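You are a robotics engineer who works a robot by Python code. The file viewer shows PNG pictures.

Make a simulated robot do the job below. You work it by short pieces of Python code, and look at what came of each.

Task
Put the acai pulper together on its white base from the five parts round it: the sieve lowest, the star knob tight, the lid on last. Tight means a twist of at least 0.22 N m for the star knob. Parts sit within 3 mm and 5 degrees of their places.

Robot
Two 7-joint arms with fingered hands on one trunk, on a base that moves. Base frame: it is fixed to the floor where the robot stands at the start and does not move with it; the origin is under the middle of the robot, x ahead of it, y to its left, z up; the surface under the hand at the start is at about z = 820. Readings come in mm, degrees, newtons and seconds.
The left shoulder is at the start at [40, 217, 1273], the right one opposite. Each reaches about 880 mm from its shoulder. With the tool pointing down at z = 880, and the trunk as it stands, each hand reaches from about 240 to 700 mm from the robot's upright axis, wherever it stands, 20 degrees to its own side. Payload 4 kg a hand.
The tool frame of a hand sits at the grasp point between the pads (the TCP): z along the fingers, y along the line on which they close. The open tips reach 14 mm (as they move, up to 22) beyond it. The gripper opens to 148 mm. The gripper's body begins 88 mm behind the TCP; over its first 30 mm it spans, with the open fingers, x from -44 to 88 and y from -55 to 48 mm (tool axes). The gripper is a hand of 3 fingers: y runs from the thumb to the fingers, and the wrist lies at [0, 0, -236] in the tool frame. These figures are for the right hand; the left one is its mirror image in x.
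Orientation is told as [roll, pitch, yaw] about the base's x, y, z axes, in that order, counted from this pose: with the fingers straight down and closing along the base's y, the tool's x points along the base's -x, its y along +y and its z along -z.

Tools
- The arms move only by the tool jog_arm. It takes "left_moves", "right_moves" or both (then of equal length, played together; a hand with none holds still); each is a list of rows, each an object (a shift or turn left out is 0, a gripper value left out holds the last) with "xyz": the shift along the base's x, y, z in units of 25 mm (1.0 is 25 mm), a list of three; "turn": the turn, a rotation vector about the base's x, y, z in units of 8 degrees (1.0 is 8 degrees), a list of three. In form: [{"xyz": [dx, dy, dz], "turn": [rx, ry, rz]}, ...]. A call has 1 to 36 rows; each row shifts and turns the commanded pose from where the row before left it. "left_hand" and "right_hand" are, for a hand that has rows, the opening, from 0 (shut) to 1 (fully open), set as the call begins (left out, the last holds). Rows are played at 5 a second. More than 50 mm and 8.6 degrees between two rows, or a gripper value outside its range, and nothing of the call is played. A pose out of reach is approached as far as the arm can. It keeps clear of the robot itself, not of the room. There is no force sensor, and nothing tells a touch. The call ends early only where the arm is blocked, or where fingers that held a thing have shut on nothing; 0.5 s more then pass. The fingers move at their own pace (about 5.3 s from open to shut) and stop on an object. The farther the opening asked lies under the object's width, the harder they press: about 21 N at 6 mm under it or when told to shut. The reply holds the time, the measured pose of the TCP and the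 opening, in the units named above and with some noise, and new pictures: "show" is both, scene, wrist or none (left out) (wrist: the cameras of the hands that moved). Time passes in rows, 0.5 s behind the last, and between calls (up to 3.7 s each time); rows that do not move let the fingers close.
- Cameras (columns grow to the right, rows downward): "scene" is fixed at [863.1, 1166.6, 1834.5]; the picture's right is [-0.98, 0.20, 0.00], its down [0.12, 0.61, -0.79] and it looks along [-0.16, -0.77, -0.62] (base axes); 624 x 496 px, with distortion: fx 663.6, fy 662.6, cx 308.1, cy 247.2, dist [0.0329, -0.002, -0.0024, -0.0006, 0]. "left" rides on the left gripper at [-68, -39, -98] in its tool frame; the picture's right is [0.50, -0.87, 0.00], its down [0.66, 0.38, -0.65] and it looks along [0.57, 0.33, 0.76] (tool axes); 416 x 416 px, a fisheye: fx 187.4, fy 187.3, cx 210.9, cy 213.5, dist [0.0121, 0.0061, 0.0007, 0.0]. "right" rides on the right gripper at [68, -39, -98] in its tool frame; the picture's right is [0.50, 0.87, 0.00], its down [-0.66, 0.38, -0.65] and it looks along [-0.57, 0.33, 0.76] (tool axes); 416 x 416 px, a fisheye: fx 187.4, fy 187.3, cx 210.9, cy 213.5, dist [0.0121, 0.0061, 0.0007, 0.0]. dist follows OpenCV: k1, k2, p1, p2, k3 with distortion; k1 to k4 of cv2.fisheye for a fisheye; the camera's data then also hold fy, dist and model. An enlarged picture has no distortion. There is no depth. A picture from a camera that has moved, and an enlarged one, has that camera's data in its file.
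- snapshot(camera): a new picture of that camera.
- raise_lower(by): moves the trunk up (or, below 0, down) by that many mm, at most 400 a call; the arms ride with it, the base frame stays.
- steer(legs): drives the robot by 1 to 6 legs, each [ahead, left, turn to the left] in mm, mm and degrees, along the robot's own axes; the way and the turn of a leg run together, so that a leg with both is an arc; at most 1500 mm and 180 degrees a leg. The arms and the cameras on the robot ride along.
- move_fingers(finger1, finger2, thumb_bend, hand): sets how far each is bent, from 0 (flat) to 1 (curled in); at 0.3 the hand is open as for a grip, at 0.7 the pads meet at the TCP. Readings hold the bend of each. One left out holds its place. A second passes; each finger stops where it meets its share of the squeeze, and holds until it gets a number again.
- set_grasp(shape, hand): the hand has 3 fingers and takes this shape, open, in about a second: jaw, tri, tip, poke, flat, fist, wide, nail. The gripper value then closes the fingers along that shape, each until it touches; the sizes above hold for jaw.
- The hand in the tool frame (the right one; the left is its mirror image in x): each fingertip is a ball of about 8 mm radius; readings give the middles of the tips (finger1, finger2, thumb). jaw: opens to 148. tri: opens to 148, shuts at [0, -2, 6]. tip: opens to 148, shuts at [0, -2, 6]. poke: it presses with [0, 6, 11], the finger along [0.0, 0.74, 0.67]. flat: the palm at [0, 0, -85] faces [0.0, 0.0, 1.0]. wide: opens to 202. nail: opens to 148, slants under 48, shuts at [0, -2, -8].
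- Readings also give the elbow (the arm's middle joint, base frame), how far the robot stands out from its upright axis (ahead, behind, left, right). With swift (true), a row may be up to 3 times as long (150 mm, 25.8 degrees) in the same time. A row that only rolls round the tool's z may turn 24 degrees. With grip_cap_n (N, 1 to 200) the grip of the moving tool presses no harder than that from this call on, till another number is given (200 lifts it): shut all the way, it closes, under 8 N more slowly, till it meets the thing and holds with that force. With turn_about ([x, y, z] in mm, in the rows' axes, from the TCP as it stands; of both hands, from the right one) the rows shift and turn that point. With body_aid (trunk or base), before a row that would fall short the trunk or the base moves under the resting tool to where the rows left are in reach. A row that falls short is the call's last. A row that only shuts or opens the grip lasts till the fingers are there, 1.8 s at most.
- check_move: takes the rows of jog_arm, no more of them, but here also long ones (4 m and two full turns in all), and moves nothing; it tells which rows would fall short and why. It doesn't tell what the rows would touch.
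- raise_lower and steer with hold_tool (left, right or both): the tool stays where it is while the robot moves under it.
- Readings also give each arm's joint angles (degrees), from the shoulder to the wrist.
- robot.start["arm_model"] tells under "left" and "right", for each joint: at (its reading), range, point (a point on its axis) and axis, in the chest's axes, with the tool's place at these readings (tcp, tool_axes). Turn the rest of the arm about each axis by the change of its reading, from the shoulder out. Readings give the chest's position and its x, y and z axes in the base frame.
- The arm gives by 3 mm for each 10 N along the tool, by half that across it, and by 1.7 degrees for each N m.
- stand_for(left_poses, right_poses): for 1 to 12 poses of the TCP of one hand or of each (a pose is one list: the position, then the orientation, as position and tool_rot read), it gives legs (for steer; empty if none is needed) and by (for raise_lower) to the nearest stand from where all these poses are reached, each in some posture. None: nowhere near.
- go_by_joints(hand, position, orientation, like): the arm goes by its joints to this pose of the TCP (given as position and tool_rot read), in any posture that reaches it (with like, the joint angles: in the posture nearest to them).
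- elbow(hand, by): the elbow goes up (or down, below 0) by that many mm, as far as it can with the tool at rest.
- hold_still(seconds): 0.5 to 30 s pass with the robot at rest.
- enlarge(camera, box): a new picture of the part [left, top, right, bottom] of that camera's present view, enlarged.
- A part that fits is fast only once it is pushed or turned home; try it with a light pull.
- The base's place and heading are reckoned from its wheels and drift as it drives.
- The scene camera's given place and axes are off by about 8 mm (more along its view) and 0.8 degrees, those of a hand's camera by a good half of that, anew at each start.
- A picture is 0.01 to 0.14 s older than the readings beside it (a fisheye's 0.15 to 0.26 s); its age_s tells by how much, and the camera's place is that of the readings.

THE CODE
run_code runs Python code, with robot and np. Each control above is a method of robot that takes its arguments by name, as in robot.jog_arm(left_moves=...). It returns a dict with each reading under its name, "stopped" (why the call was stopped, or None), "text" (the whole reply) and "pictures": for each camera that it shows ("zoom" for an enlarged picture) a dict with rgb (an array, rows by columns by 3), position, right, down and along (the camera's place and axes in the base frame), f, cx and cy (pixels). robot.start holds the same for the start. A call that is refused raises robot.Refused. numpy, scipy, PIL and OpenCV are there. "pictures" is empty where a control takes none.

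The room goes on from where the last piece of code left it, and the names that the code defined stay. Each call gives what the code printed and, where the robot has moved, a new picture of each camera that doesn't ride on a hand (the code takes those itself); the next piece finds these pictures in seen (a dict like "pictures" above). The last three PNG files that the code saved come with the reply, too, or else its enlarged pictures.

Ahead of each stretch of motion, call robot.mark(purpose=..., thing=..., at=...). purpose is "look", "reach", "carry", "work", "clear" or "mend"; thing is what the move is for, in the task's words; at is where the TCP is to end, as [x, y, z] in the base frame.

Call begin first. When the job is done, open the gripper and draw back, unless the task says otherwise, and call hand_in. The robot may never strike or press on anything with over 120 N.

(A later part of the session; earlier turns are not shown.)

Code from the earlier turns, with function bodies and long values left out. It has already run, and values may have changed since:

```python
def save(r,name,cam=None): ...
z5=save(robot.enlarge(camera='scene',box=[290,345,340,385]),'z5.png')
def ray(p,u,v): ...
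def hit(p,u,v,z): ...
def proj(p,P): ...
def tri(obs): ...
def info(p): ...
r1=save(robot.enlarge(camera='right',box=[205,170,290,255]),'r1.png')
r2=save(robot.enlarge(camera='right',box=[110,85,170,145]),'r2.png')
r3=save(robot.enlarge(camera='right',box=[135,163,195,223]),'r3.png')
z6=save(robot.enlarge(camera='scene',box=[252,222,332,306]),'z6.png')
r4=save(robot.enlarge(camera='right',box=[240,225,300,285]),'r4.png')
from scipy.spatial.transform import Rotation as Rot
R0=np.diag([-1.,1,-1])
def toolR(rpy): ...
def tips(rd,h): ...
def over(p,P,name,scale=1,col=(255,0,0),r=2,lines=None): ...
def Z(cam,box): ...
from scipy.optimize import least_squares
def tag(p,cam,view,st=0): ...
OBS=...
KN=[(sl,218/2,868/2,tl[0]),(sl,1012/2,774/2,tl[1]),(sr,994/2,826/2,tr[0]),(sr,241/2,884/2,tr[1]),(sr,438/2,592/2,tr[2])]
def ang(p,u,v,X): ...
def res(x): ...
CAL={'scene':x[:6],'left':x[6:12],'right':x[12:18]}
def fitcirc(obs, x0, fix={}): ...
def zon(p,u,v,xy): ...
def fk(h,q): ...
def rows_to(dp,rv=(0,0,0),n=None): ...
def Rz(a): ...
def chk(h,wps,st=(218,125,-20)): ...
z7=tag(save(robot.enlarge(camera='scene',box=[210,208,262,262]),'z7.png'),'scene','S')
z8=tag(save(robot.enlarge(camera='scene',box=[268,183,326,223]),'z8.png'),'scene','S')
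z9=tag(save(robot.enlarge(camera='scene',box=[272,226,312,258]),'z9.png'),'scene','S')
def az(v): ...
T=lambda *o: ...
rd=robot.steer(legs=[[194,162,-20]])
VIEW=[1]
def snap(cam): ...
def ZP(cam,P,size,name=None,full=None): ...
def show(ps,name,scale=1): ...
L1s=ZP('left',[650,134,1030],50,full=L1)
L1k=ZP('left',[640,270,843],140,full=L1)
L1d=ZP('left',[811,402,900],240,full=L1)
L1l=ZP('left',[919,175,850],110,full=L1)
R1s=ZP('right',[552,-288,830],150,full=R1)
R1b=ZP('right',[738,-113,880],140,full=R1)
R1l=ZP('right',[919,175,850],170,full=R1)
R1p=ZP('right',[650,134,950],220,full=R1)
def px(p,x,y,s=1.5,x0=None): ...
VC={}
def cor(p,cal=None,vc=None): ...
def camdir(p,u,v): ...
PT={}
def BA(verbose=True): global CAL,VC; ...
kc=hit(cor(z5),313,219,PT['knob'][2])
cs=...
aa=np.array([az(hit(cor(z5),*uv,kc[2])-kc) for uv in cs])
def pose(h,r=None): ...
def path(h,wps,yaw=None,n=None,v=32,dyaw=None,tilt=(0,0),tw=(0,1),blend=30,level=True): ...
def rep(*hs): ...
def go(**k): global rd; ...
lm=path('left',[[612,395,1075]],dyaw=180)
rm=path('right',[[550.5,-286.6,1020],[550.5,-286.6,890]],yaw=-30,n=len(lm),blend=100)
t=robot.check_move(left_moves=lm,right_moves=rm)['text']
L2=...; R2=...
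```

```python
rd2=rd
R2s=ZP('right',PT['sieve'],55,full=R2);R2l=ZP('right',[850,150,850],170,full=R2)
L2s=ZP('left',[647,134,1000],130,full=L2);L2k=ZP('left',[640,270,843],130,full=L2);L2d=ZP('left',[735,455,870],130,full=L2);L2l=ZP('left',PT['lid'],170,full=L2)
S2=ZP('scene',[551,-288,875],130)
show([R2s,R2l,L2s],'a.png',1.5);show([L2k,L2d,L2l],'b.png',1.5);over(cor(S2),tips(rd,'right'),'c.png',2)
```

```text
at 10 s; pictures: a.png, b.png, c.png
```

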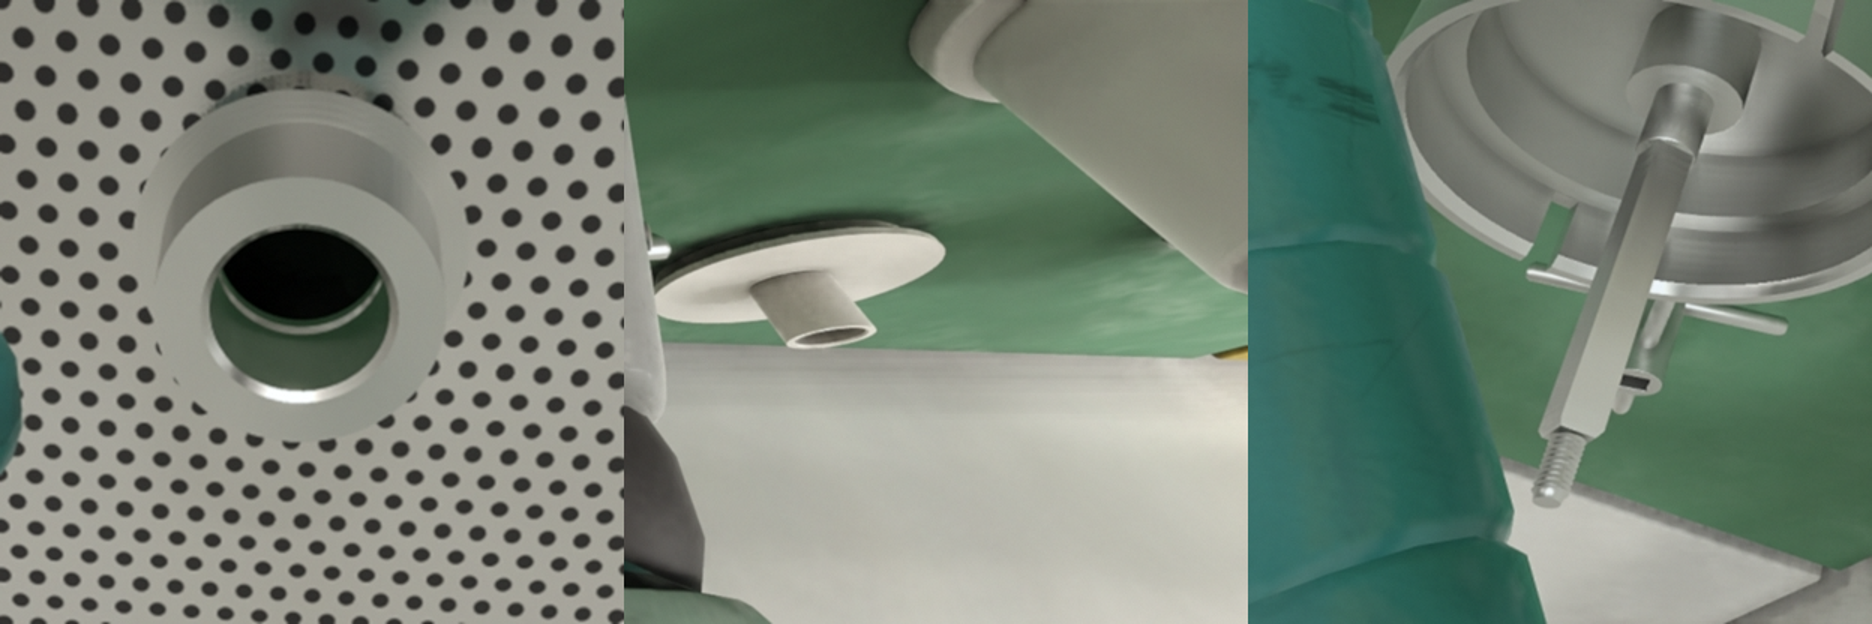

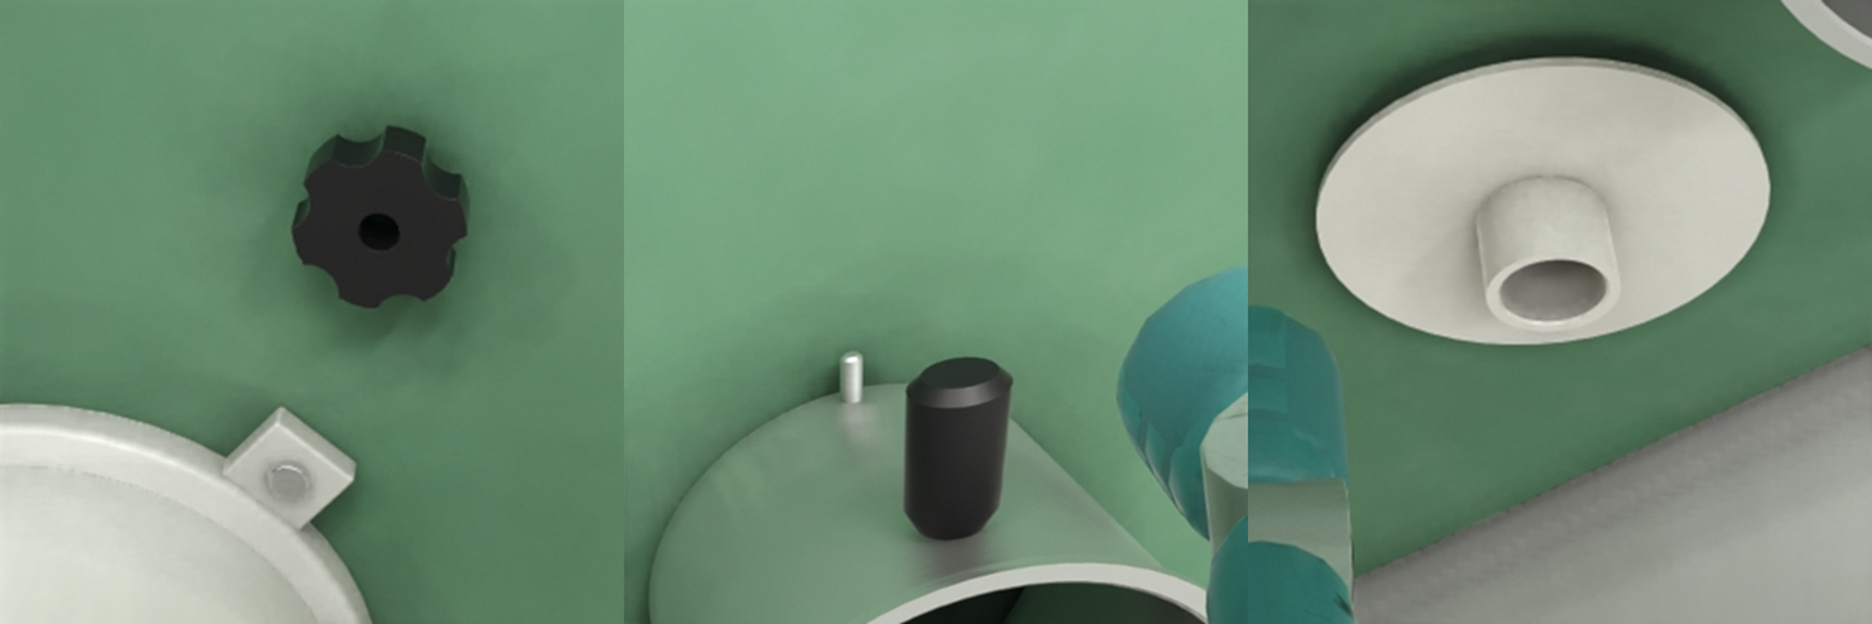

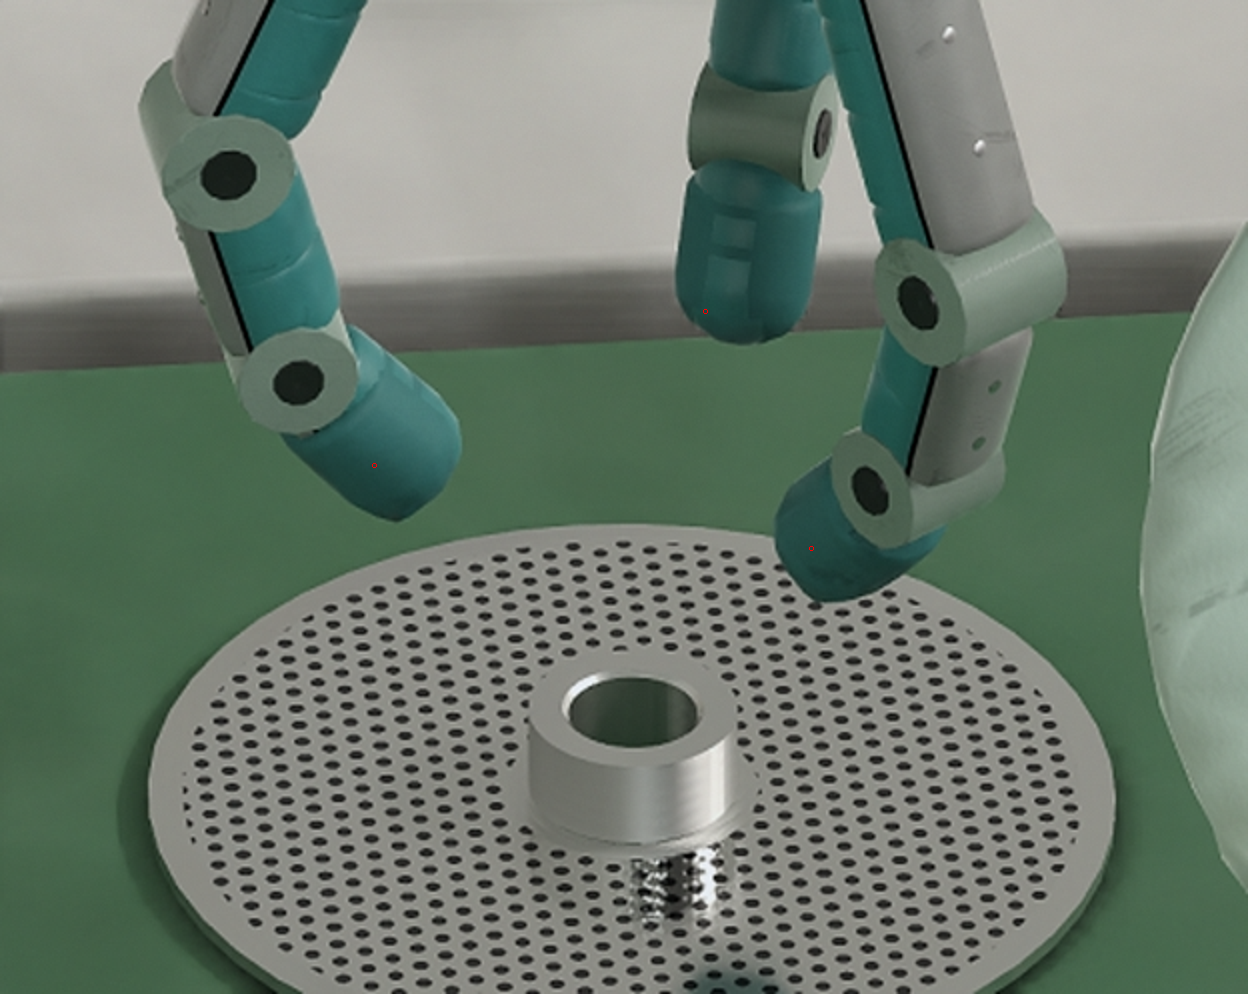

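```python
OBS['sieve']+=[px(R2s,301,313)]
OBS['lid']+=[px(R2l,832,336),px(L2l,1553,291)]
OBS['shaft']+=[px(L2s,1549,501)]
OBS['boss']+=[px(L2s,1684,100)]
OBS['beater']+=[px(L2s,1635,382)]
OBS['a4']+=[px(L2s,1528,273)]
OBS['knob']+=[px(L2k,379,232)]
OBS['bolt']+=[px(L2k,288,485)]
OBS['pin']+=[px(L2d,852,355)]
OBS['handle']=[o for o in OBS['handle'] if o[0]['view'] not in('L0',)]+[px(L2d,962,373)]
KN=[k+(0,) if len(k)==4 else k for k in KN]
t=tips(rd2,'right');KN+=[(S2,836/2,548/2,t[0],1),(S2,408/2,460/2,t[1],1),(S2,747/2,292/2,t[2],1)]
import inspect
def BA(verbose=True):
    global CAL,VC
    names=list(OBS);views=sorted({p['view'] for n in names for p,u,v in OBS[n] if p['cam']!='scene'})
    rep={p['view']:p for n in names for p,u,v in OBS[n]}
    ob=[(i,p['view'],camdir(p,u,v),p['f']) for i,n in enumerate(names) for p,u,v in OBS[n]]
    kn=[(camdir(p,u,v),X,st) for p,u,v,X,st in KN]
    nv=len(views);o=21+6*nv
    def un(x): return {'scene':x[:6],'left':x[6:12],'right':x[12:18],'drift':x[18:21]},{v:x[21+6*i:27+6*i] for i,v in enumerate(views)}
    def res(x,raw=False):
        cal,vc=un(x)
        C={}
        for v,p in rep.items():
            q=cor(p,cal,vc);C[v]=(q['position'],np.stack([q['right'],q['down'],q['along']],1))
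        r=[x[:6]/[6,6,12,.8,.8,.8],x[6:12]/[2,2,3,.4,.4,.4],x[12:18]/[2,2,3,.4,.4,.4],x[18:21]/[4,4,.4]]
        r+=[w/[.6,.6,.6,.12,.12,.12] for w in vc.values()]
        out=[]
        for i,v,d,f in ob:
            pos,M=C[v];e=x[o+3*i:o+3*i+3]-pos;n=np.linalg.norm(e)
            c=np.cross(M@d,e);r.append(c/np.hypot(n/f*0.8,0.15));out.append((names[i],v,round(float(np.linalg.norm(c)),2)))
        pos,M=C['S'];dd=cal['drift']
        for d,X,st in kn: r.append(np.cross(M@d,(X if st else Rz(dd[2])@X+[dd[0],dd[1],0])-pos)/1.5)
        return out if raw else np.concatenate(r)
    x0=np.concatenate([CAL['scene'],CAL['left'],CAL['right'],np.zeros(3+6*nv)]+[tri([(cor(p),u,v) for p,u,v in OBS[n]])[0] for n in names])
    s=least_squares(res,x0);CAL,VC=un(s.x);sd=np.sqrt(np.diag(np.linalg.inv(s.jac.T@s.jac)))
    for i,n in enumerate(names): PT[n]=s.x[o+3*i:o+3*i+3]
    if verbose:
        print('cost',s.cost,len(ob));print(CAL,'\nsd',sd[:21]);print(VC)
        for i,n in enumerate(names): print(n,PT[n],sd[o+3*i:o+3*i+3])
        print([t for t in res(s.x,True) if t[2]>0.6])
BA()
```

```text
cost 31.14338124616059 59
{'scene': array([ 8.94, -1.07,  6.58,  0.17,  1.1 , -0.58]), 'left': array([-4.88, -0.75, -1.36,  0.2 , -0.04, -0.13]), 'right': array([-0.61,  1.32, -0.03, -0.23, -0.05, -0.07]), 'drift': array([-1.75, -1.62,  0.05])} 
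sd [2.05 2.46 2.99 0.09 0.08 0.1  0.71 1.05 0.92 0.11 0.12 0.12 1.18 1.09
 1.14 0.13 0.12 0.11 0.87 1.55 0.12]
{'L0': array([-0.06,  0.03,  0.  ,  0.01,  0.02,  0.02]), 'L1': array([ 0.32,  0.17, -0.12,  0.07, -0.05, -0.02]), 'L2': array([-0.11, -0.  ,  0.11,  0.09, -0.02,  0.01]), 'R0': array([-0.43, -0.11,  0.13, -0.02,  0.09,  0.05]), 'R1': array([ 0.23, -0.09, -0.37, -0.06, -0.03, -0.08]), 'R2': array([ 0.31, -0.05,  0.32,  0.03, -0.08,  0.04])}
shaft [ 649.51  134.44 1051.92] [0.48 0.66 1.  ]
sieve [ 553.33 -288.39  840.64] [0.79 1.36 1.35]
beater [ 738.82 -112.06  906.01] [0.67 1.1  1.19]
knob [633.29 297.49 845.2 ] [0.64 0.63 1.47]
lid [919.09 177.21 865.25] [1.01 0.85 1.43]
pin [747.2  449.13 833.24] [0.93 0.81 1.66]
handle [726.38 463.48 910.09] [0.86 0.79 1.52]
bolt [657.49 225.57 835.87] [0.64 0.71 1.51]
pin2 [876.11 360.68 831.15] [1.86 1.9  2.68]
a1 [724.07 -57.28 892.84] [0.64 0.99 1.22]
a2 [ 754.12 -167.03  892.82] [0.72 1.22 1.24]
a3 [724.1  -57.27 845.56] [0.67 1.   1.31]
a4 [ 684.58 -126.62  869.55] [0.66 1.11 1.25]
bolt2 [640.94  43.54 838.27] [1.86 1.77 4.29]
boss [649.69 134.86 945.45] [0.53 0.7  1.19]
[('sieve', 'R1', 0.63), ('knob', 'R0', 0.76), ('lid', 'R0', 0.9), ('lid', 'L1', 0.66), ('pin', 'R0', 0.99), ('pin', 'L0', 1.07), ('pin', 'L1', 0.87), ('handle', 'R0', 0.95), ('bolt', 'L0', 0.7)]
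at 10 s; pictures: none, as the robot has not moved
```

```python
robot.mark(purpose='reach',thing='sieve',at=[553.3,-288.4,842.5])
go(right_moves=path('right',[[553.3,-288.4,842.5]],yaw=-30,n=5),right_hand=0.26)
R3=snap('right');R3s=ZP('right',PT['sieve'],70,full=R3);S3=ZP('scene',[553,-288,845],100)
a=over(cor(R3s),tips(rd,'right'),'a.png',2);over(cor(S3),tips(rd,'right'),'b.png',2)
```

```text
t 11.2 stopped None trunk [-442.0, 63.0]
right [552.8, -288.8, 843.8] [-0.1, 0.2, -30.3] open 38.7 [0.6, 0.6, 0.59] [[23.7, 14.4, 6.3], [-23.6, 14.1, 5.7], [-0.1, -27.2, 6.5]] q [68.9, 48.1, -95.2, 100.1, -133.2, 85.9, 130.6] elb [318.6, -418.2, 1172.4]
["right joints allow a turn about the tool's z of: [60.0, -320.0]"]
at 11 s; pictures: scene, a.png, b.png
```

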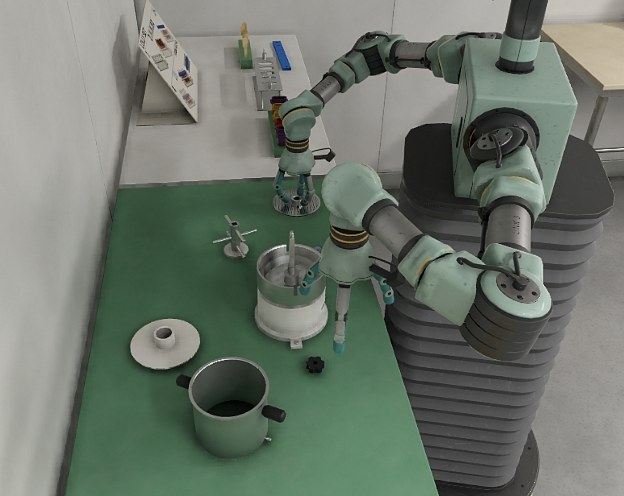

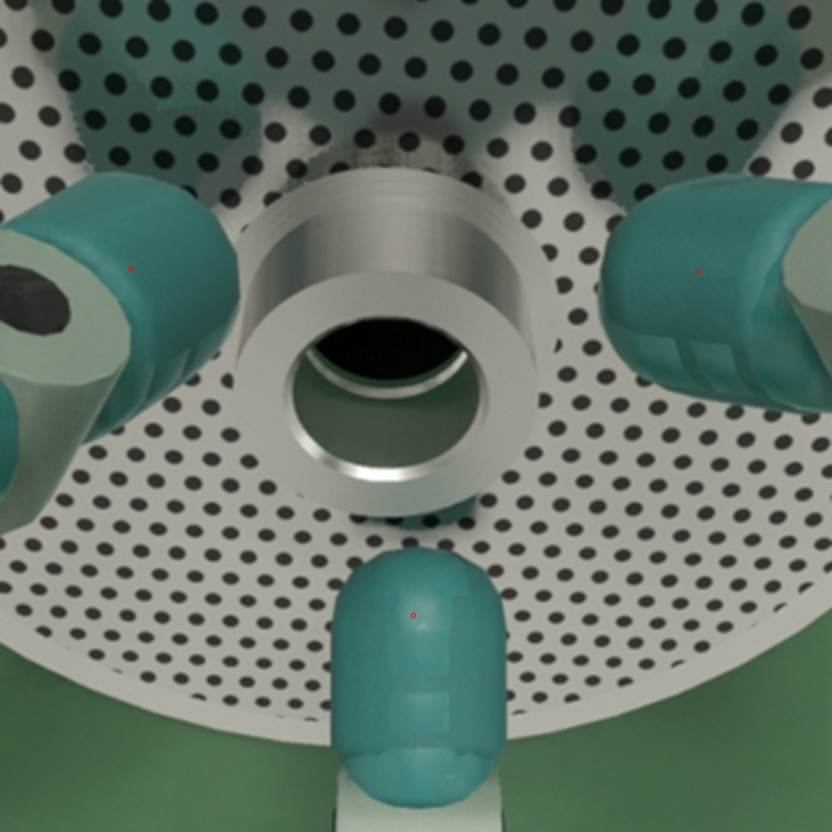

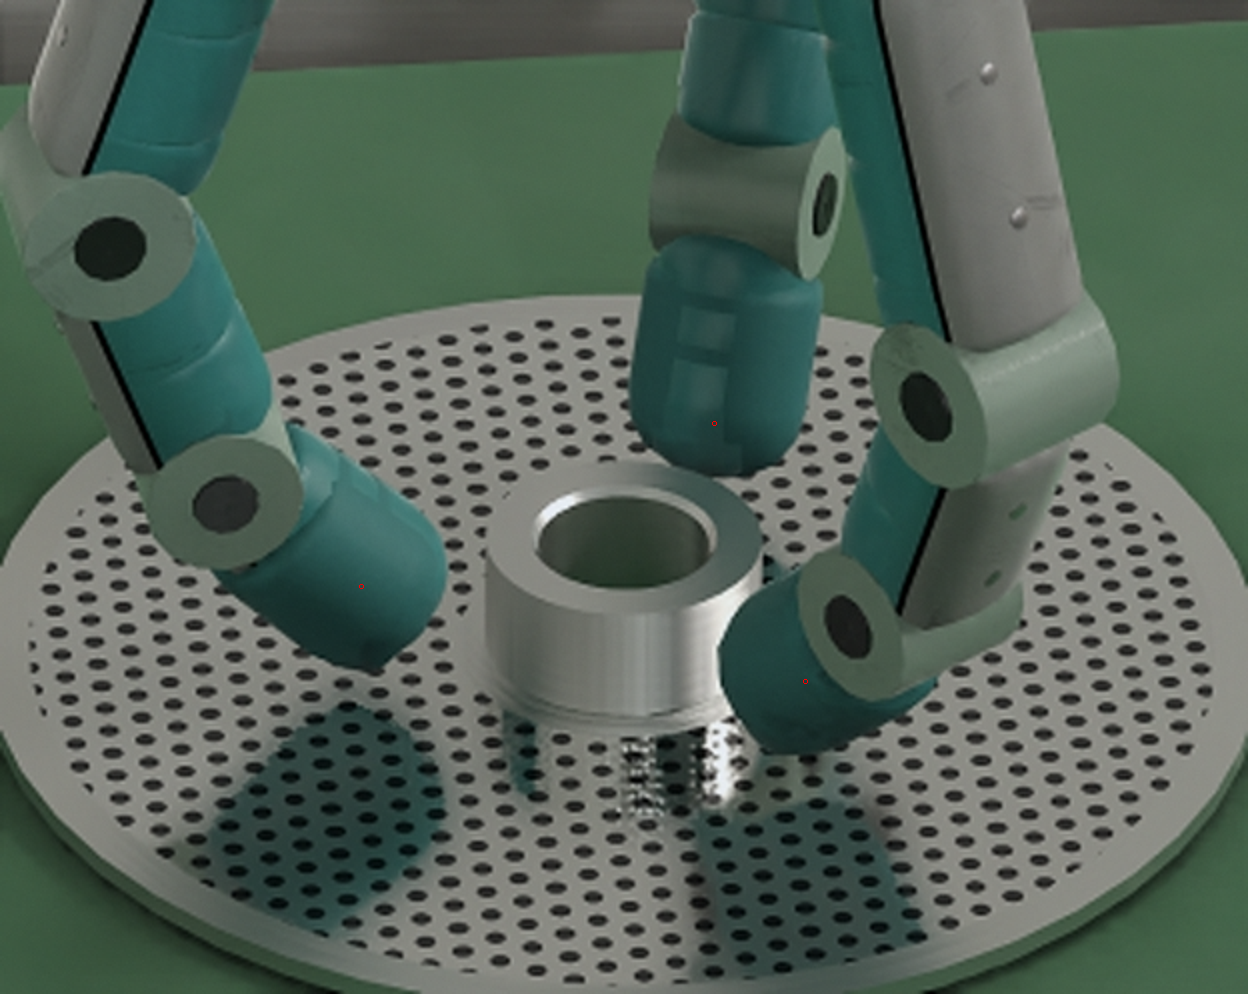

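```python
print(info(R3));R3=snap('right');print(info(R3));R3s=ZP('right',PT['sieve'],70,full=R3)
over(cor(R3s),np.vstack([tips(rd,'right'),PT['sieve']]),'a.png',2)
print(hit(cor(R3s),386/2,397/2,840.6),hit(cor(R2s),*px(R2s,301,313)[1:],840.6))
p,M=pose('right');print(M.T@(R3['position']-p));p,M=pose('right',rd2);print(M.T@(R2['position']-p))
```

```text
{'position': [473.0, -288.3, 941.7], 'right': [0.0071, 1.0, 0.0009], 'down': [0.7595, -0.0059, 0.6504], 'along': [0.6504, -0.0039, -0.7595], 'f': 187.4, 'cx': 210.9, 'cy': 213.5, 'fy': 187.3, 'dist': [0.0121, 0.0061, 0.0007, 0.0], 'model': 'fisheye', 'age_s': 0.256, 'cam': 'right', 'view': 'R3', 'st': 1}
{'position': [473.0, -288.3, 941.7], 'right': [0.0071, 1.0, 0.0009], 'down': [0.7595, -0.0059, 0.6504], 'along': [0.6504, -0.0039, -0.7595], 'f': 187.4, 'cx': 210.9, 'cy': 213.5, 'fy': 187.3, 'dist': [0.0121, 0.0061, 0.0007, 0.0], 'model': 'fisheye', 'age_s': 0.256, 'cam': 'right', 'view': 'R3', 'st': 1}
[ 550.42 -290.85  840.6 ] [ 553.31 -288.38  840.6 ]
[ 69.49 -40.   -97.59]
[ 70.78 -38.09 -98.88]
at 11 s; pictures: a.png
```

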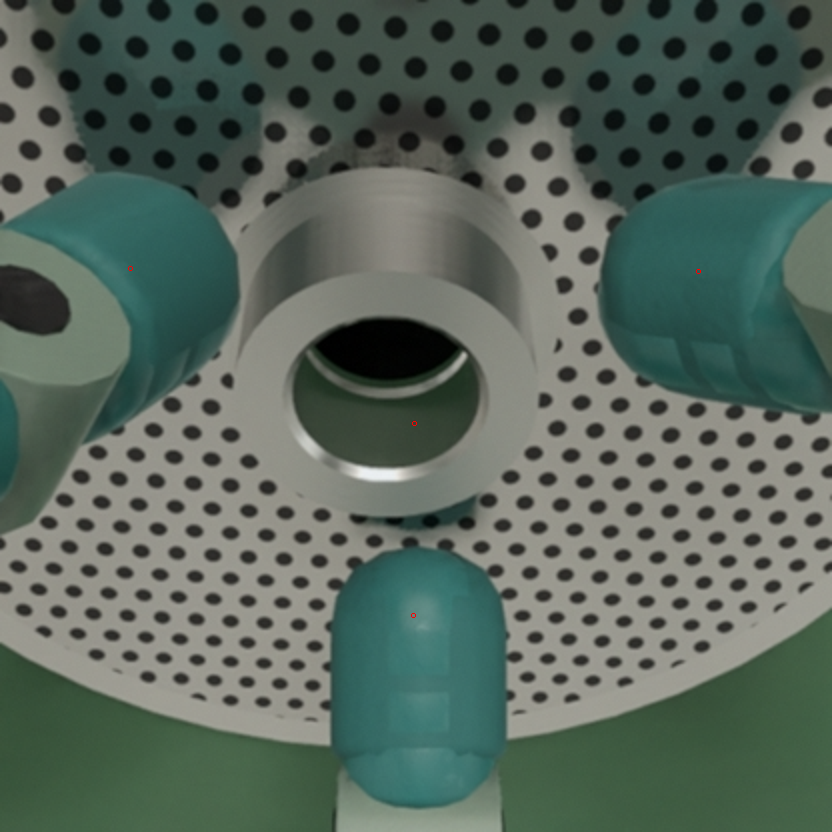

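```python
go(right_moves=rows_to([0,-2.6,-1.6],n=1))
go(right_moves=[{}]*3,right_hand=0,grip_cap_n=20)
R4=snap('right');R4s=ZP('right',PT['sieve'],70,full=R4);S4=ZP('scene',[553,-288,845],100)
show([R4s],'a.png',2);show([S4],'b.png',2)
```

```text
t 11.7 stopped None trunk [-442.0, 63.0]
right [552.8, -292.7, 841.8] [-0.1, 0.3, -30.3] open 38.7 [0.6, 0.6, 0.59] [[23.7, 14.4, 6.3], [-23.6, 14.1, 5.7], [-0.1, -27.2, 6.5]] q [68.8, 48.3, -95.1, 99.8, -133.0, 85.7, 130.2] elb [316.5, -417.4, 1173.2]
["right joints allow a turn about the tool's z of: [70.0, -320.0]"]
t 13.2 stopped None trunk [-442.0, 63.0]
right [553.0, -292.7, 841.3] [-0.1, 0.2, -30.3] open 24.9 [0.65, 0.64, 0.63] [[16.1, 9.7, 5.1], [-16.9, 9.8, 4.8], [-0.1, -18.5, 5.0]] q [68.7, 48.3, -95.2, 99.7, -133.1, 85.7, 130.2] elb [316.5, -417.4, 1173.2]
["right joints allow a turn about the tool's z of: [70.0, -320.0]"]
at 13 s; pictures: scene, a.png, b.png
```

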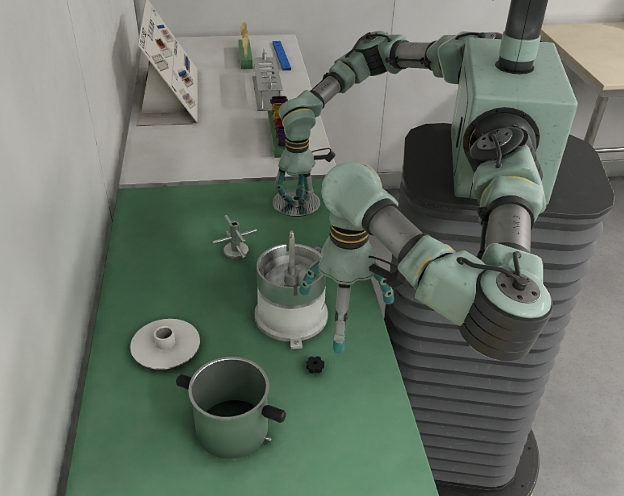

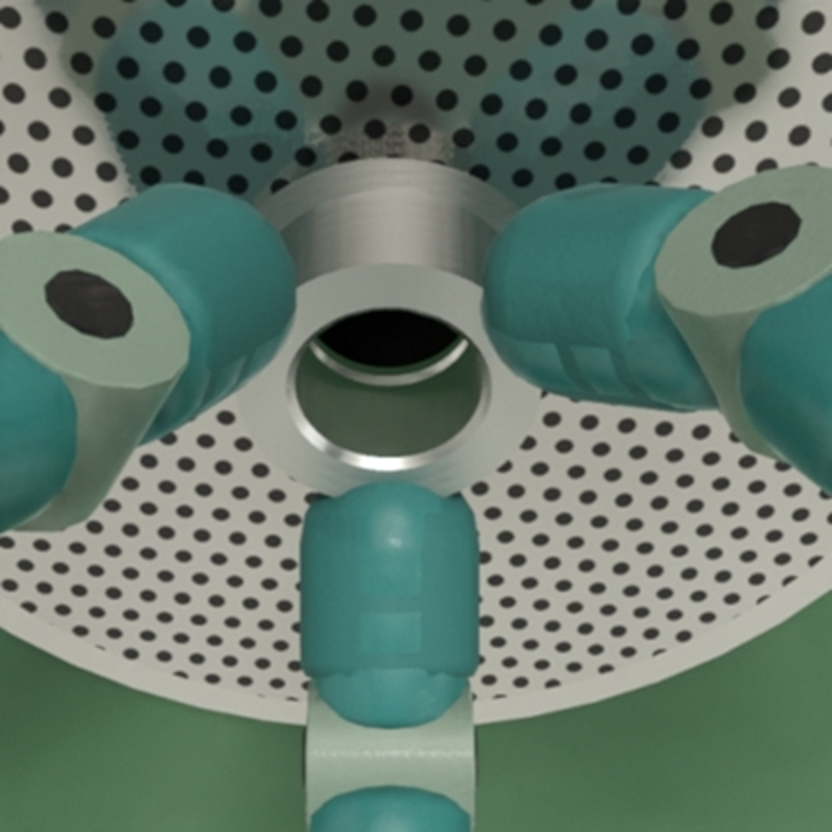

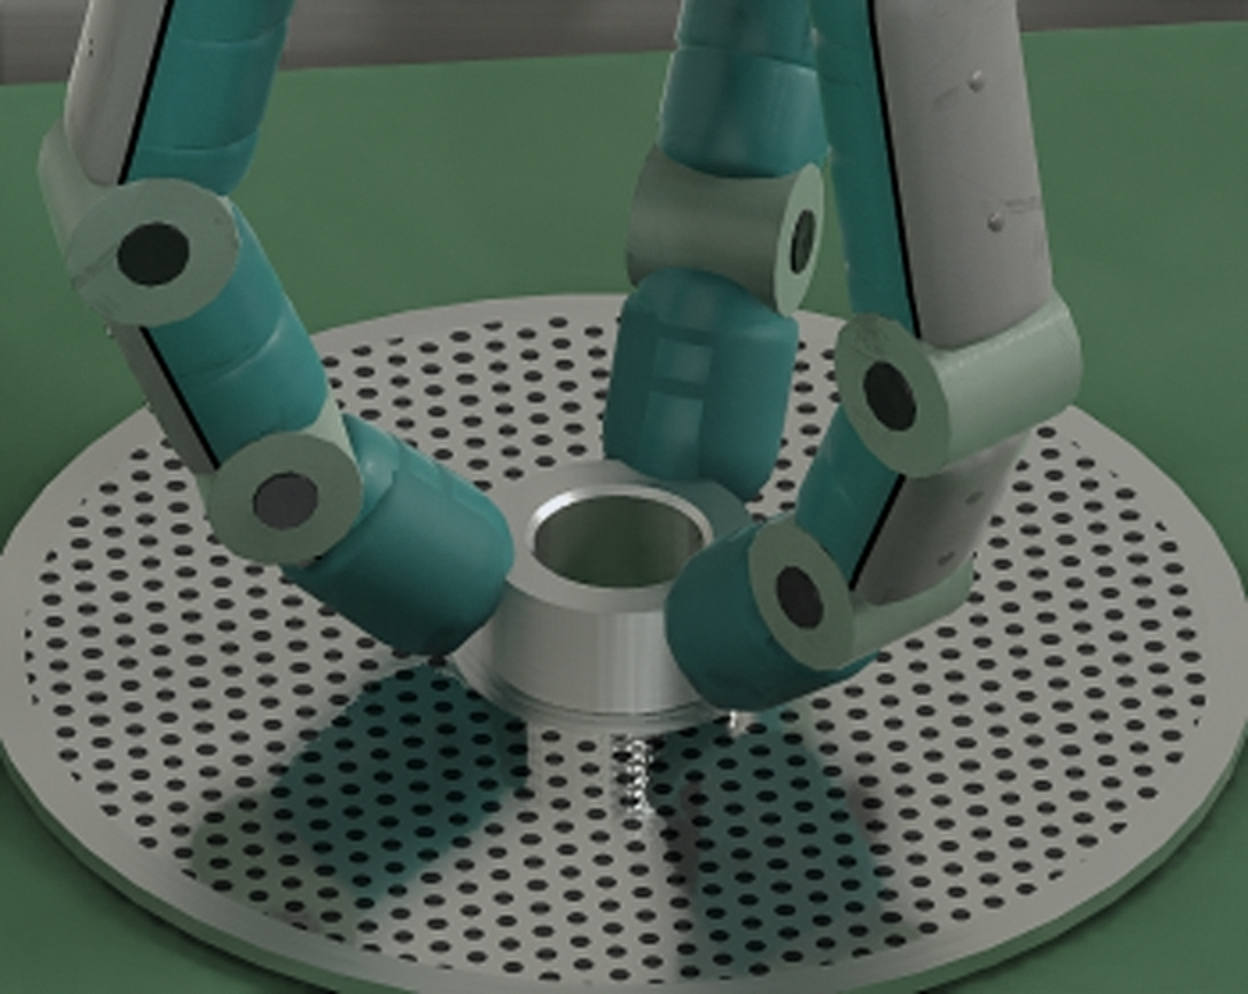

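```python
rd4=rd
robot.mark(purpose='carry',thing='sieve',at=[649.5,134.5,1076])
go(right_moves=rows_to([0,0,6],n=1)+rows_to([0,0,14],n=1)+rows_to([0,0,20],n=1))
R5=snap('right');R5s=ZP('right',pose('right')[0],70,full=R5);show([R4s,R5s],'a.png',2)
```

```text
t 14.4 stopped stopped in row 3 (right hand): the held thing left the tool; the commanded pose is now the measured one trunk [-442.0, 63.0]
right [553.9, -290.1, 881.5] [0.0, 0.1, -30.3] open 11.4 [0.69, 0.7, 0.67] [[9.4, 5.9, 5.3], [-9.9, 5.1, 3.6], [-0.1, -11.4, 4.7]] q [72.9, 49.7, -94.4, 103.3, -131.8, 90.3, 129.3] elb [315.9, -422.9, 1192.7]
["right joints allow a turn about the tool's z of: [70.0, -320.0]", 'stopped in row 3 (right hand): the held thing left the tool; the commanded pose is now the measured one']
at 14 s; pictures: scene, a.png
```

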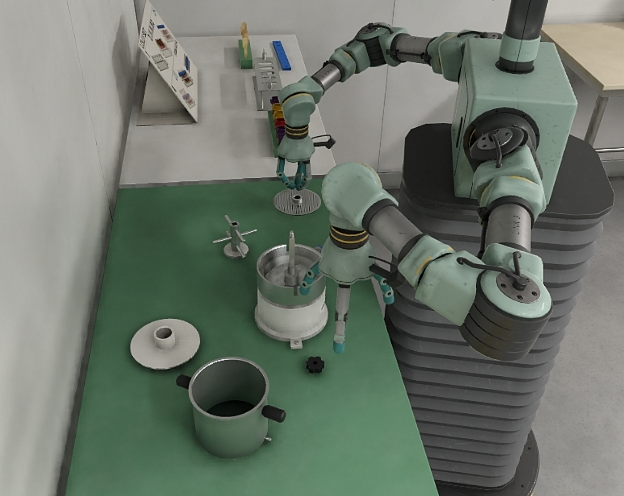

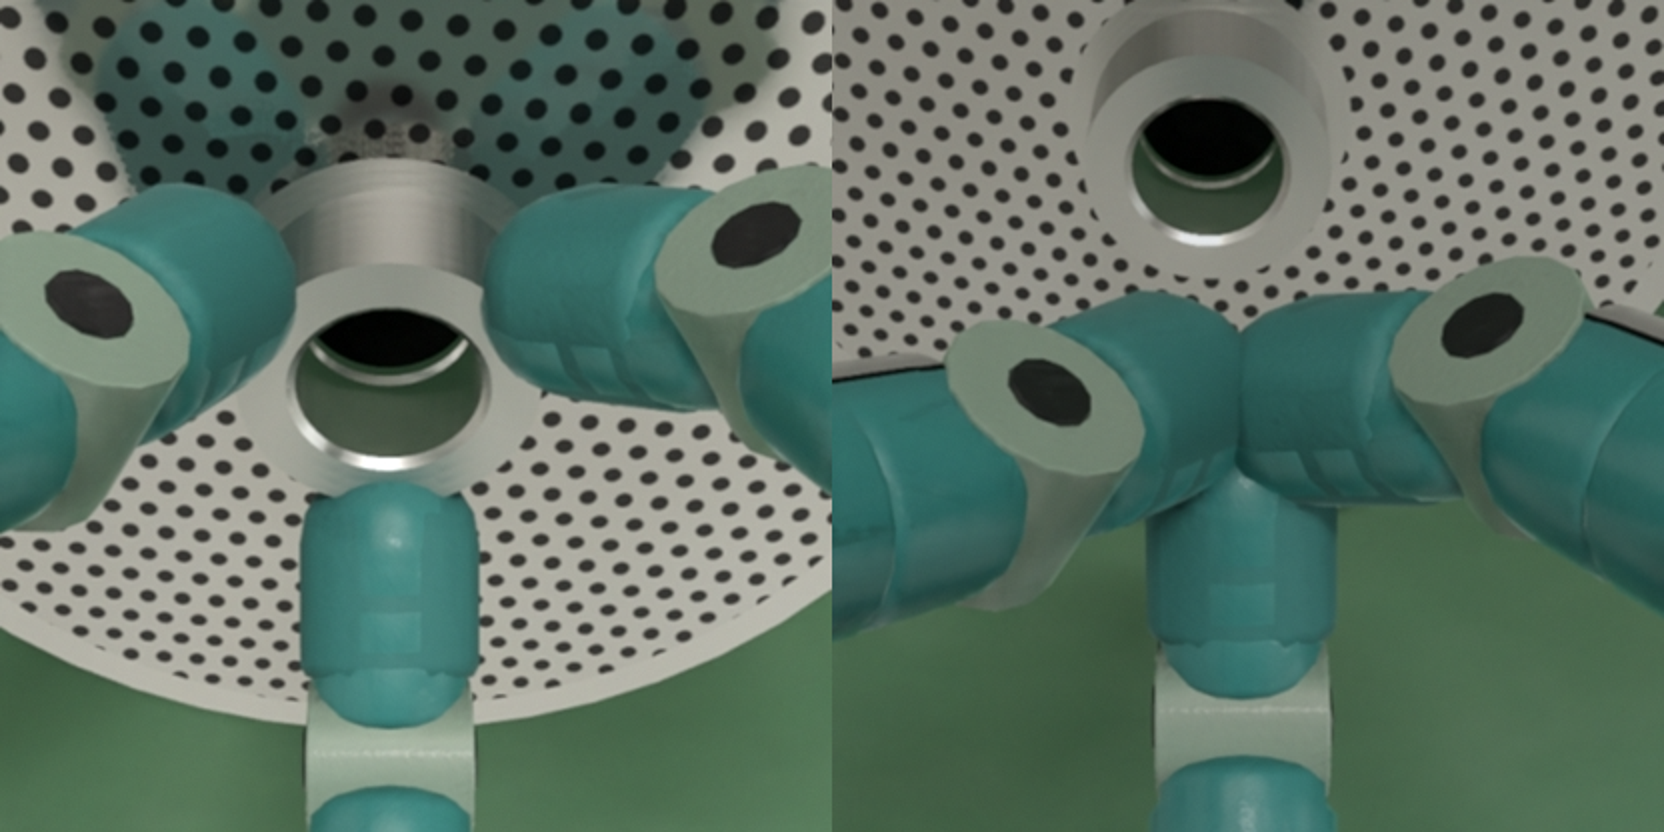

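```python
from scipy.ndimage import map_coordinates, gaussian_filter
def circ(c,r,n=90,a=None,nrm=(0,0)):
    a=np.linspace(0,360,n,endpoint=False) if a is None else np.array(a,float)
    a=np.radians(a);P=np.stack([r*np.cos(a),r*np.sin(a),0*a],1)
    return Rot.from_rotvec(np.radians([nrm[0],nrm[1],0])).apply(P)+np.array(c)
def toolcam(p):
    # camera in an upright frame that rides with the tool (axes as base axes at yaw 0), origin TCP
    s=1 if p['cam']=='right' else -1
    q=dict(p);q['view']=None;q['st']=1
    q['position']=R0@np.array([s*68.,-39.2,-98])
    al=np.array([-s*0.5655,0.3265,0.7574]);ri=np.array([0.5,s*0.866,0]);dn=np.cross(al,ri)
    q['right'],q['down'],q['along']=R0@ri,R0@dn,R0@al
    return q
def edges(q,c,r,w=6,a=None,nrm=(0,0),sign=0,thr=3,chan=None):
    im=q['rgb'].astype(float)
    U=proj(q,circ(c,r,a=a,nrm=nrm));aa=np.linspace(0,360,90,endpoint=False) if a is None else np.array(a,float)
    Tn=proj(q,circ(c,r,a=aa+0.5,nrm=nrm))-U;N=np.stack([Tn[:,1],-Tn[:,0]],1);N/=np.linalg.norm(N,axis=1)[:,None]
    O=proj(q,circ(c,r+.5,a=aa,nrm=nrm))-U;N*=np.sign((N*O).sum(1))[:,None]
    g=gaussian_filter(im.mean(2) if chan is None else im@np.array(chan,float),0.8);ts=np.arange(-w,w+.01,.25);out=[]
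    for u,n in zip(U,N):
        if not(w<u[0]<g.shape[1]-w and w<u[1]<g.shape[0]-w): continue
        pr=map_coordinates(g,[u[1]+ts*n[1],u[0]+ts*n[0]],order=3,prefilter=False);d=np.gradient(pr,.25);d=np.abs(d) if sign==0 else sign*d
        k=d.argmax()
        if d[k]>thr and 0<k<len(ts)-1: out.append(u+ts[k]*n)
    return np.array(out)
def fitc(q,pts,x0,fix={},tilt=False):
    keys=[i for i in range(6 if tilt else 4) if i not in fix];x0=np.r_[x0,0,0][:6].astype(float)
    D=np.array([ray(q,u,v)[1] for u,v in pts]);o=q['position']
    def full(y):
        x=x0.copy();x[keys]=y
        for k in fix:x[k]=fix[k]
        return x
    def f(y):
        x=full(y);n=Rot.from_rotvec(np.radians([x[4],x[5],0])).apply([0,0,1])
        X=o+D*(((x[:3]-o)@n)/(D@n))[:,None];return np.linalg.norm(X-x[:3],axis=1)-x[3]
    s=least_squares(f,x0[keys],loss='soft_l1',f_scale=.2);s=least_squares(f,s.x,loss='cauchy',f_scale=.15)
    return full(s.x),(round(float(np.median(np.abs(s.fun))),2),int((np.abs(s.fun)<.3).sum()),len(pts))
def autoc(q,x0,fix={},ws=(10,4,2),tilt=False,**k):
    x=np.r_[x0,0,0][:6].astype(float)
    for w in ws: x,e=fitc(q,edges(q,x[:3],x[3],w,nrm=x[4:],**k),x,fix,tilt)
    return x,e
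def overc(q,cs,name=None,scale=2,extra=None):
    P=np.vstack([circ(c[:3],c[3],60,nrm=c[4:6] if len(c)>4 else (0,0)) for c in cs]+([extra] if extra is not None else []))
    return over(q,P,name,scale,r=1)
RG=(1,-0.6,0)
print('scene rim',autoc(cor(z8),[553.3,-288.4,828,64.4],{2:828},a=np.arange(170,350,3),chan=RG,sign=-1,thr=1.5))
R5=snap('right');R5w=ZP('right',[553,-292,828],170,full=R5);S5=ZP('scene',[553,-288,845],130)
x,e=autoc(cor(R5w),[553,-293,826,64.4],{3:64.4},ws=(14,6,3),chan=RG,sign=-1,thr=1.5);print(x,e);overc(cor(R5w),[x],'a.png')
xt,e=autoc(cor(toolcam(R5w)),np.r_[Rz(30.3)@(x[:3]-pose('right')[0]),64.4],{3:64.4},chan=RG,sign=-1,thr=1.5);print('tool',xt,e)
for nm,F,zz in (('R2',R2,-62),('R3',R3,-17),('R4',R4,-15)):
    print(nm,autoc(cor(toolcam(F)),[0,0,zz,64.4],{3:64.4},ws=(6,3,2),chan=RG,sign=-1,thr=1.5))
x5,e=autoc(cor(S5),[553.3,-291,828,64.4],{2:828},a=np.arange(170,350,3),chan=RG,sign=-1,thr=1.5);print(x5,e);overc(cor(S5),[x5],'b.png')
```

```text
scene rim (array([ 553.56, -288.5 ,  828.  ,   64.54,    0.  ,    0.  ]), (0.0, 60, 60))
[ 551.45 -294.64  825.91   64.4     0.      0.  ] (0.0, 66, 71)
tool [  0.92  -4.41 -55.37  64.4    0.     0.  ] (0.01, 63, 67)
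R2 (array([  5.24,  -0.79, -64.27,  64.4 ,   0.  ,   0.  ]), (0.01, 71, 77))
R3 (array([  3.15,  -1.2 , -19.07,  64.4 ,   0.  ,   0.  ]), (0.01, 64, 71))
R4 (array([  2.77,   1.53, -16.31,  64.4 ,   0.  ,   0.  ]), (0.01, 65, 71))
[ 551.15 -292.69  828.     64.5     0.      0.  ] (0.0, 48, 48)
at 15 s; pictures: a.png, b.png
```

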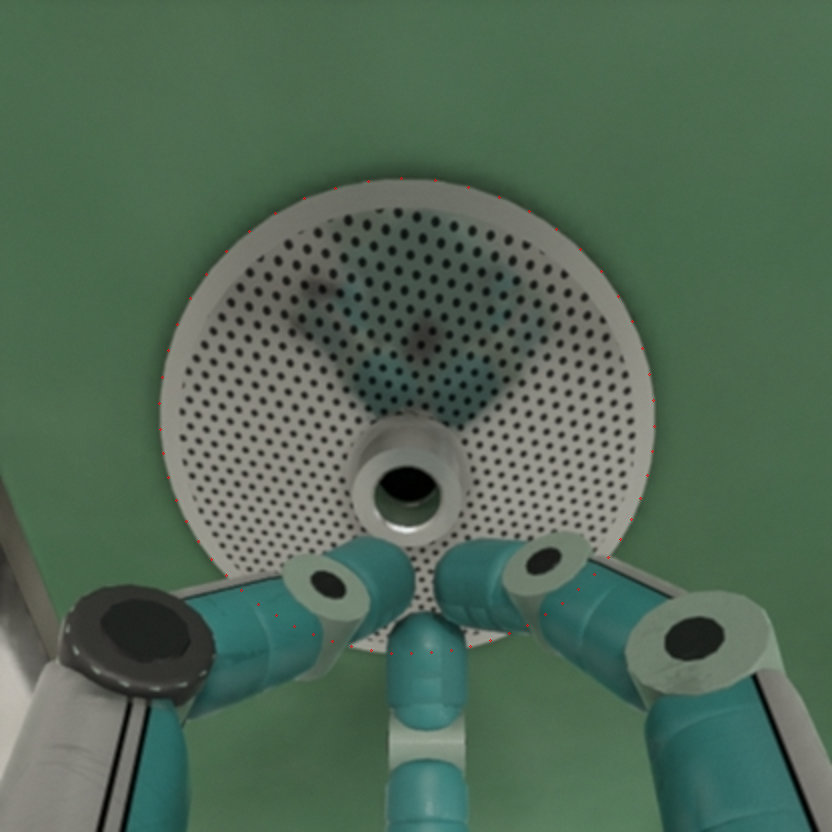

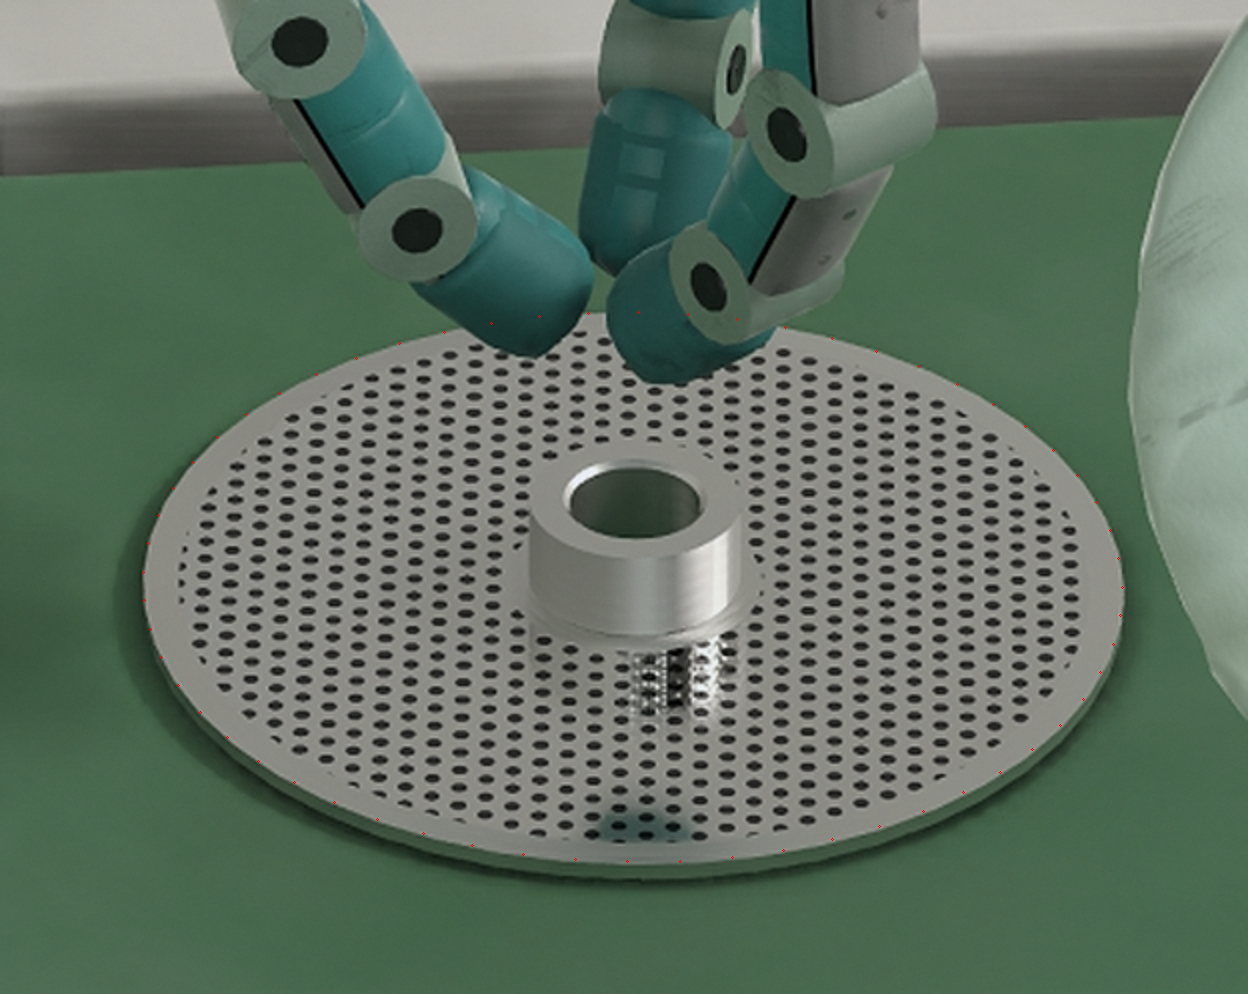

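```python
robot.mark(purpose='mend',thing='sieve',at=[549.5,-294.5,838.5])
d=Rz(-30.3)@(xt[:3]-[2.77,1.53,-12.8]);print(d)
go(right_moves=path('right',[pose('right')[0]+d],n=6,level=False),right_hand=0.25)
def sv(z0,nm='a.png',tilt=False,x0=(2.8,1.5)):
    F=snap('right');W=tag(Z('right',[110,95,310,295]),'right',F['view'],1);q=cor(toolcam(W))
    x,e=autoc(q,[*x0,z0,64.4],{3:64.4},ws=(10,4,2),chan=RG,sign=-1,thr=1.5,tilt=tilt);print('sieve in tool',x,e);overc(q,[x],nm);return x,W
sv(-13)
S6=ZP('scene',[551,-293,845],100);show([S6],'b.png',2)
```

```text
[ -4.59  -4.19 -42.57]
t 16.4 stopped None trunk [-442.0, 63.0]
right [549.3, -295.7, 838.3] [-0.1, 0.1, -30.3] open 35.7 [0.6, 0.6, 0.61] [[23.1, 13.4, 5.8], [-23.1, 12.6, 5.8], [0.3, -25.8, 5.5]] q [67.8, 48.7, -94.4, 99.4, -133.5, 85.5, 129.6] elb [315.5, -419.5, 1170.7]
["right joints allow a turn about the tool's z of: [70.0, -320.0]"]
sieve in tool [  2.57   0.67 -15.48  64.4    0.     0.  ] (0.07, 70, 72)
at 16 s; pictures: scene, a.png, b.png
```

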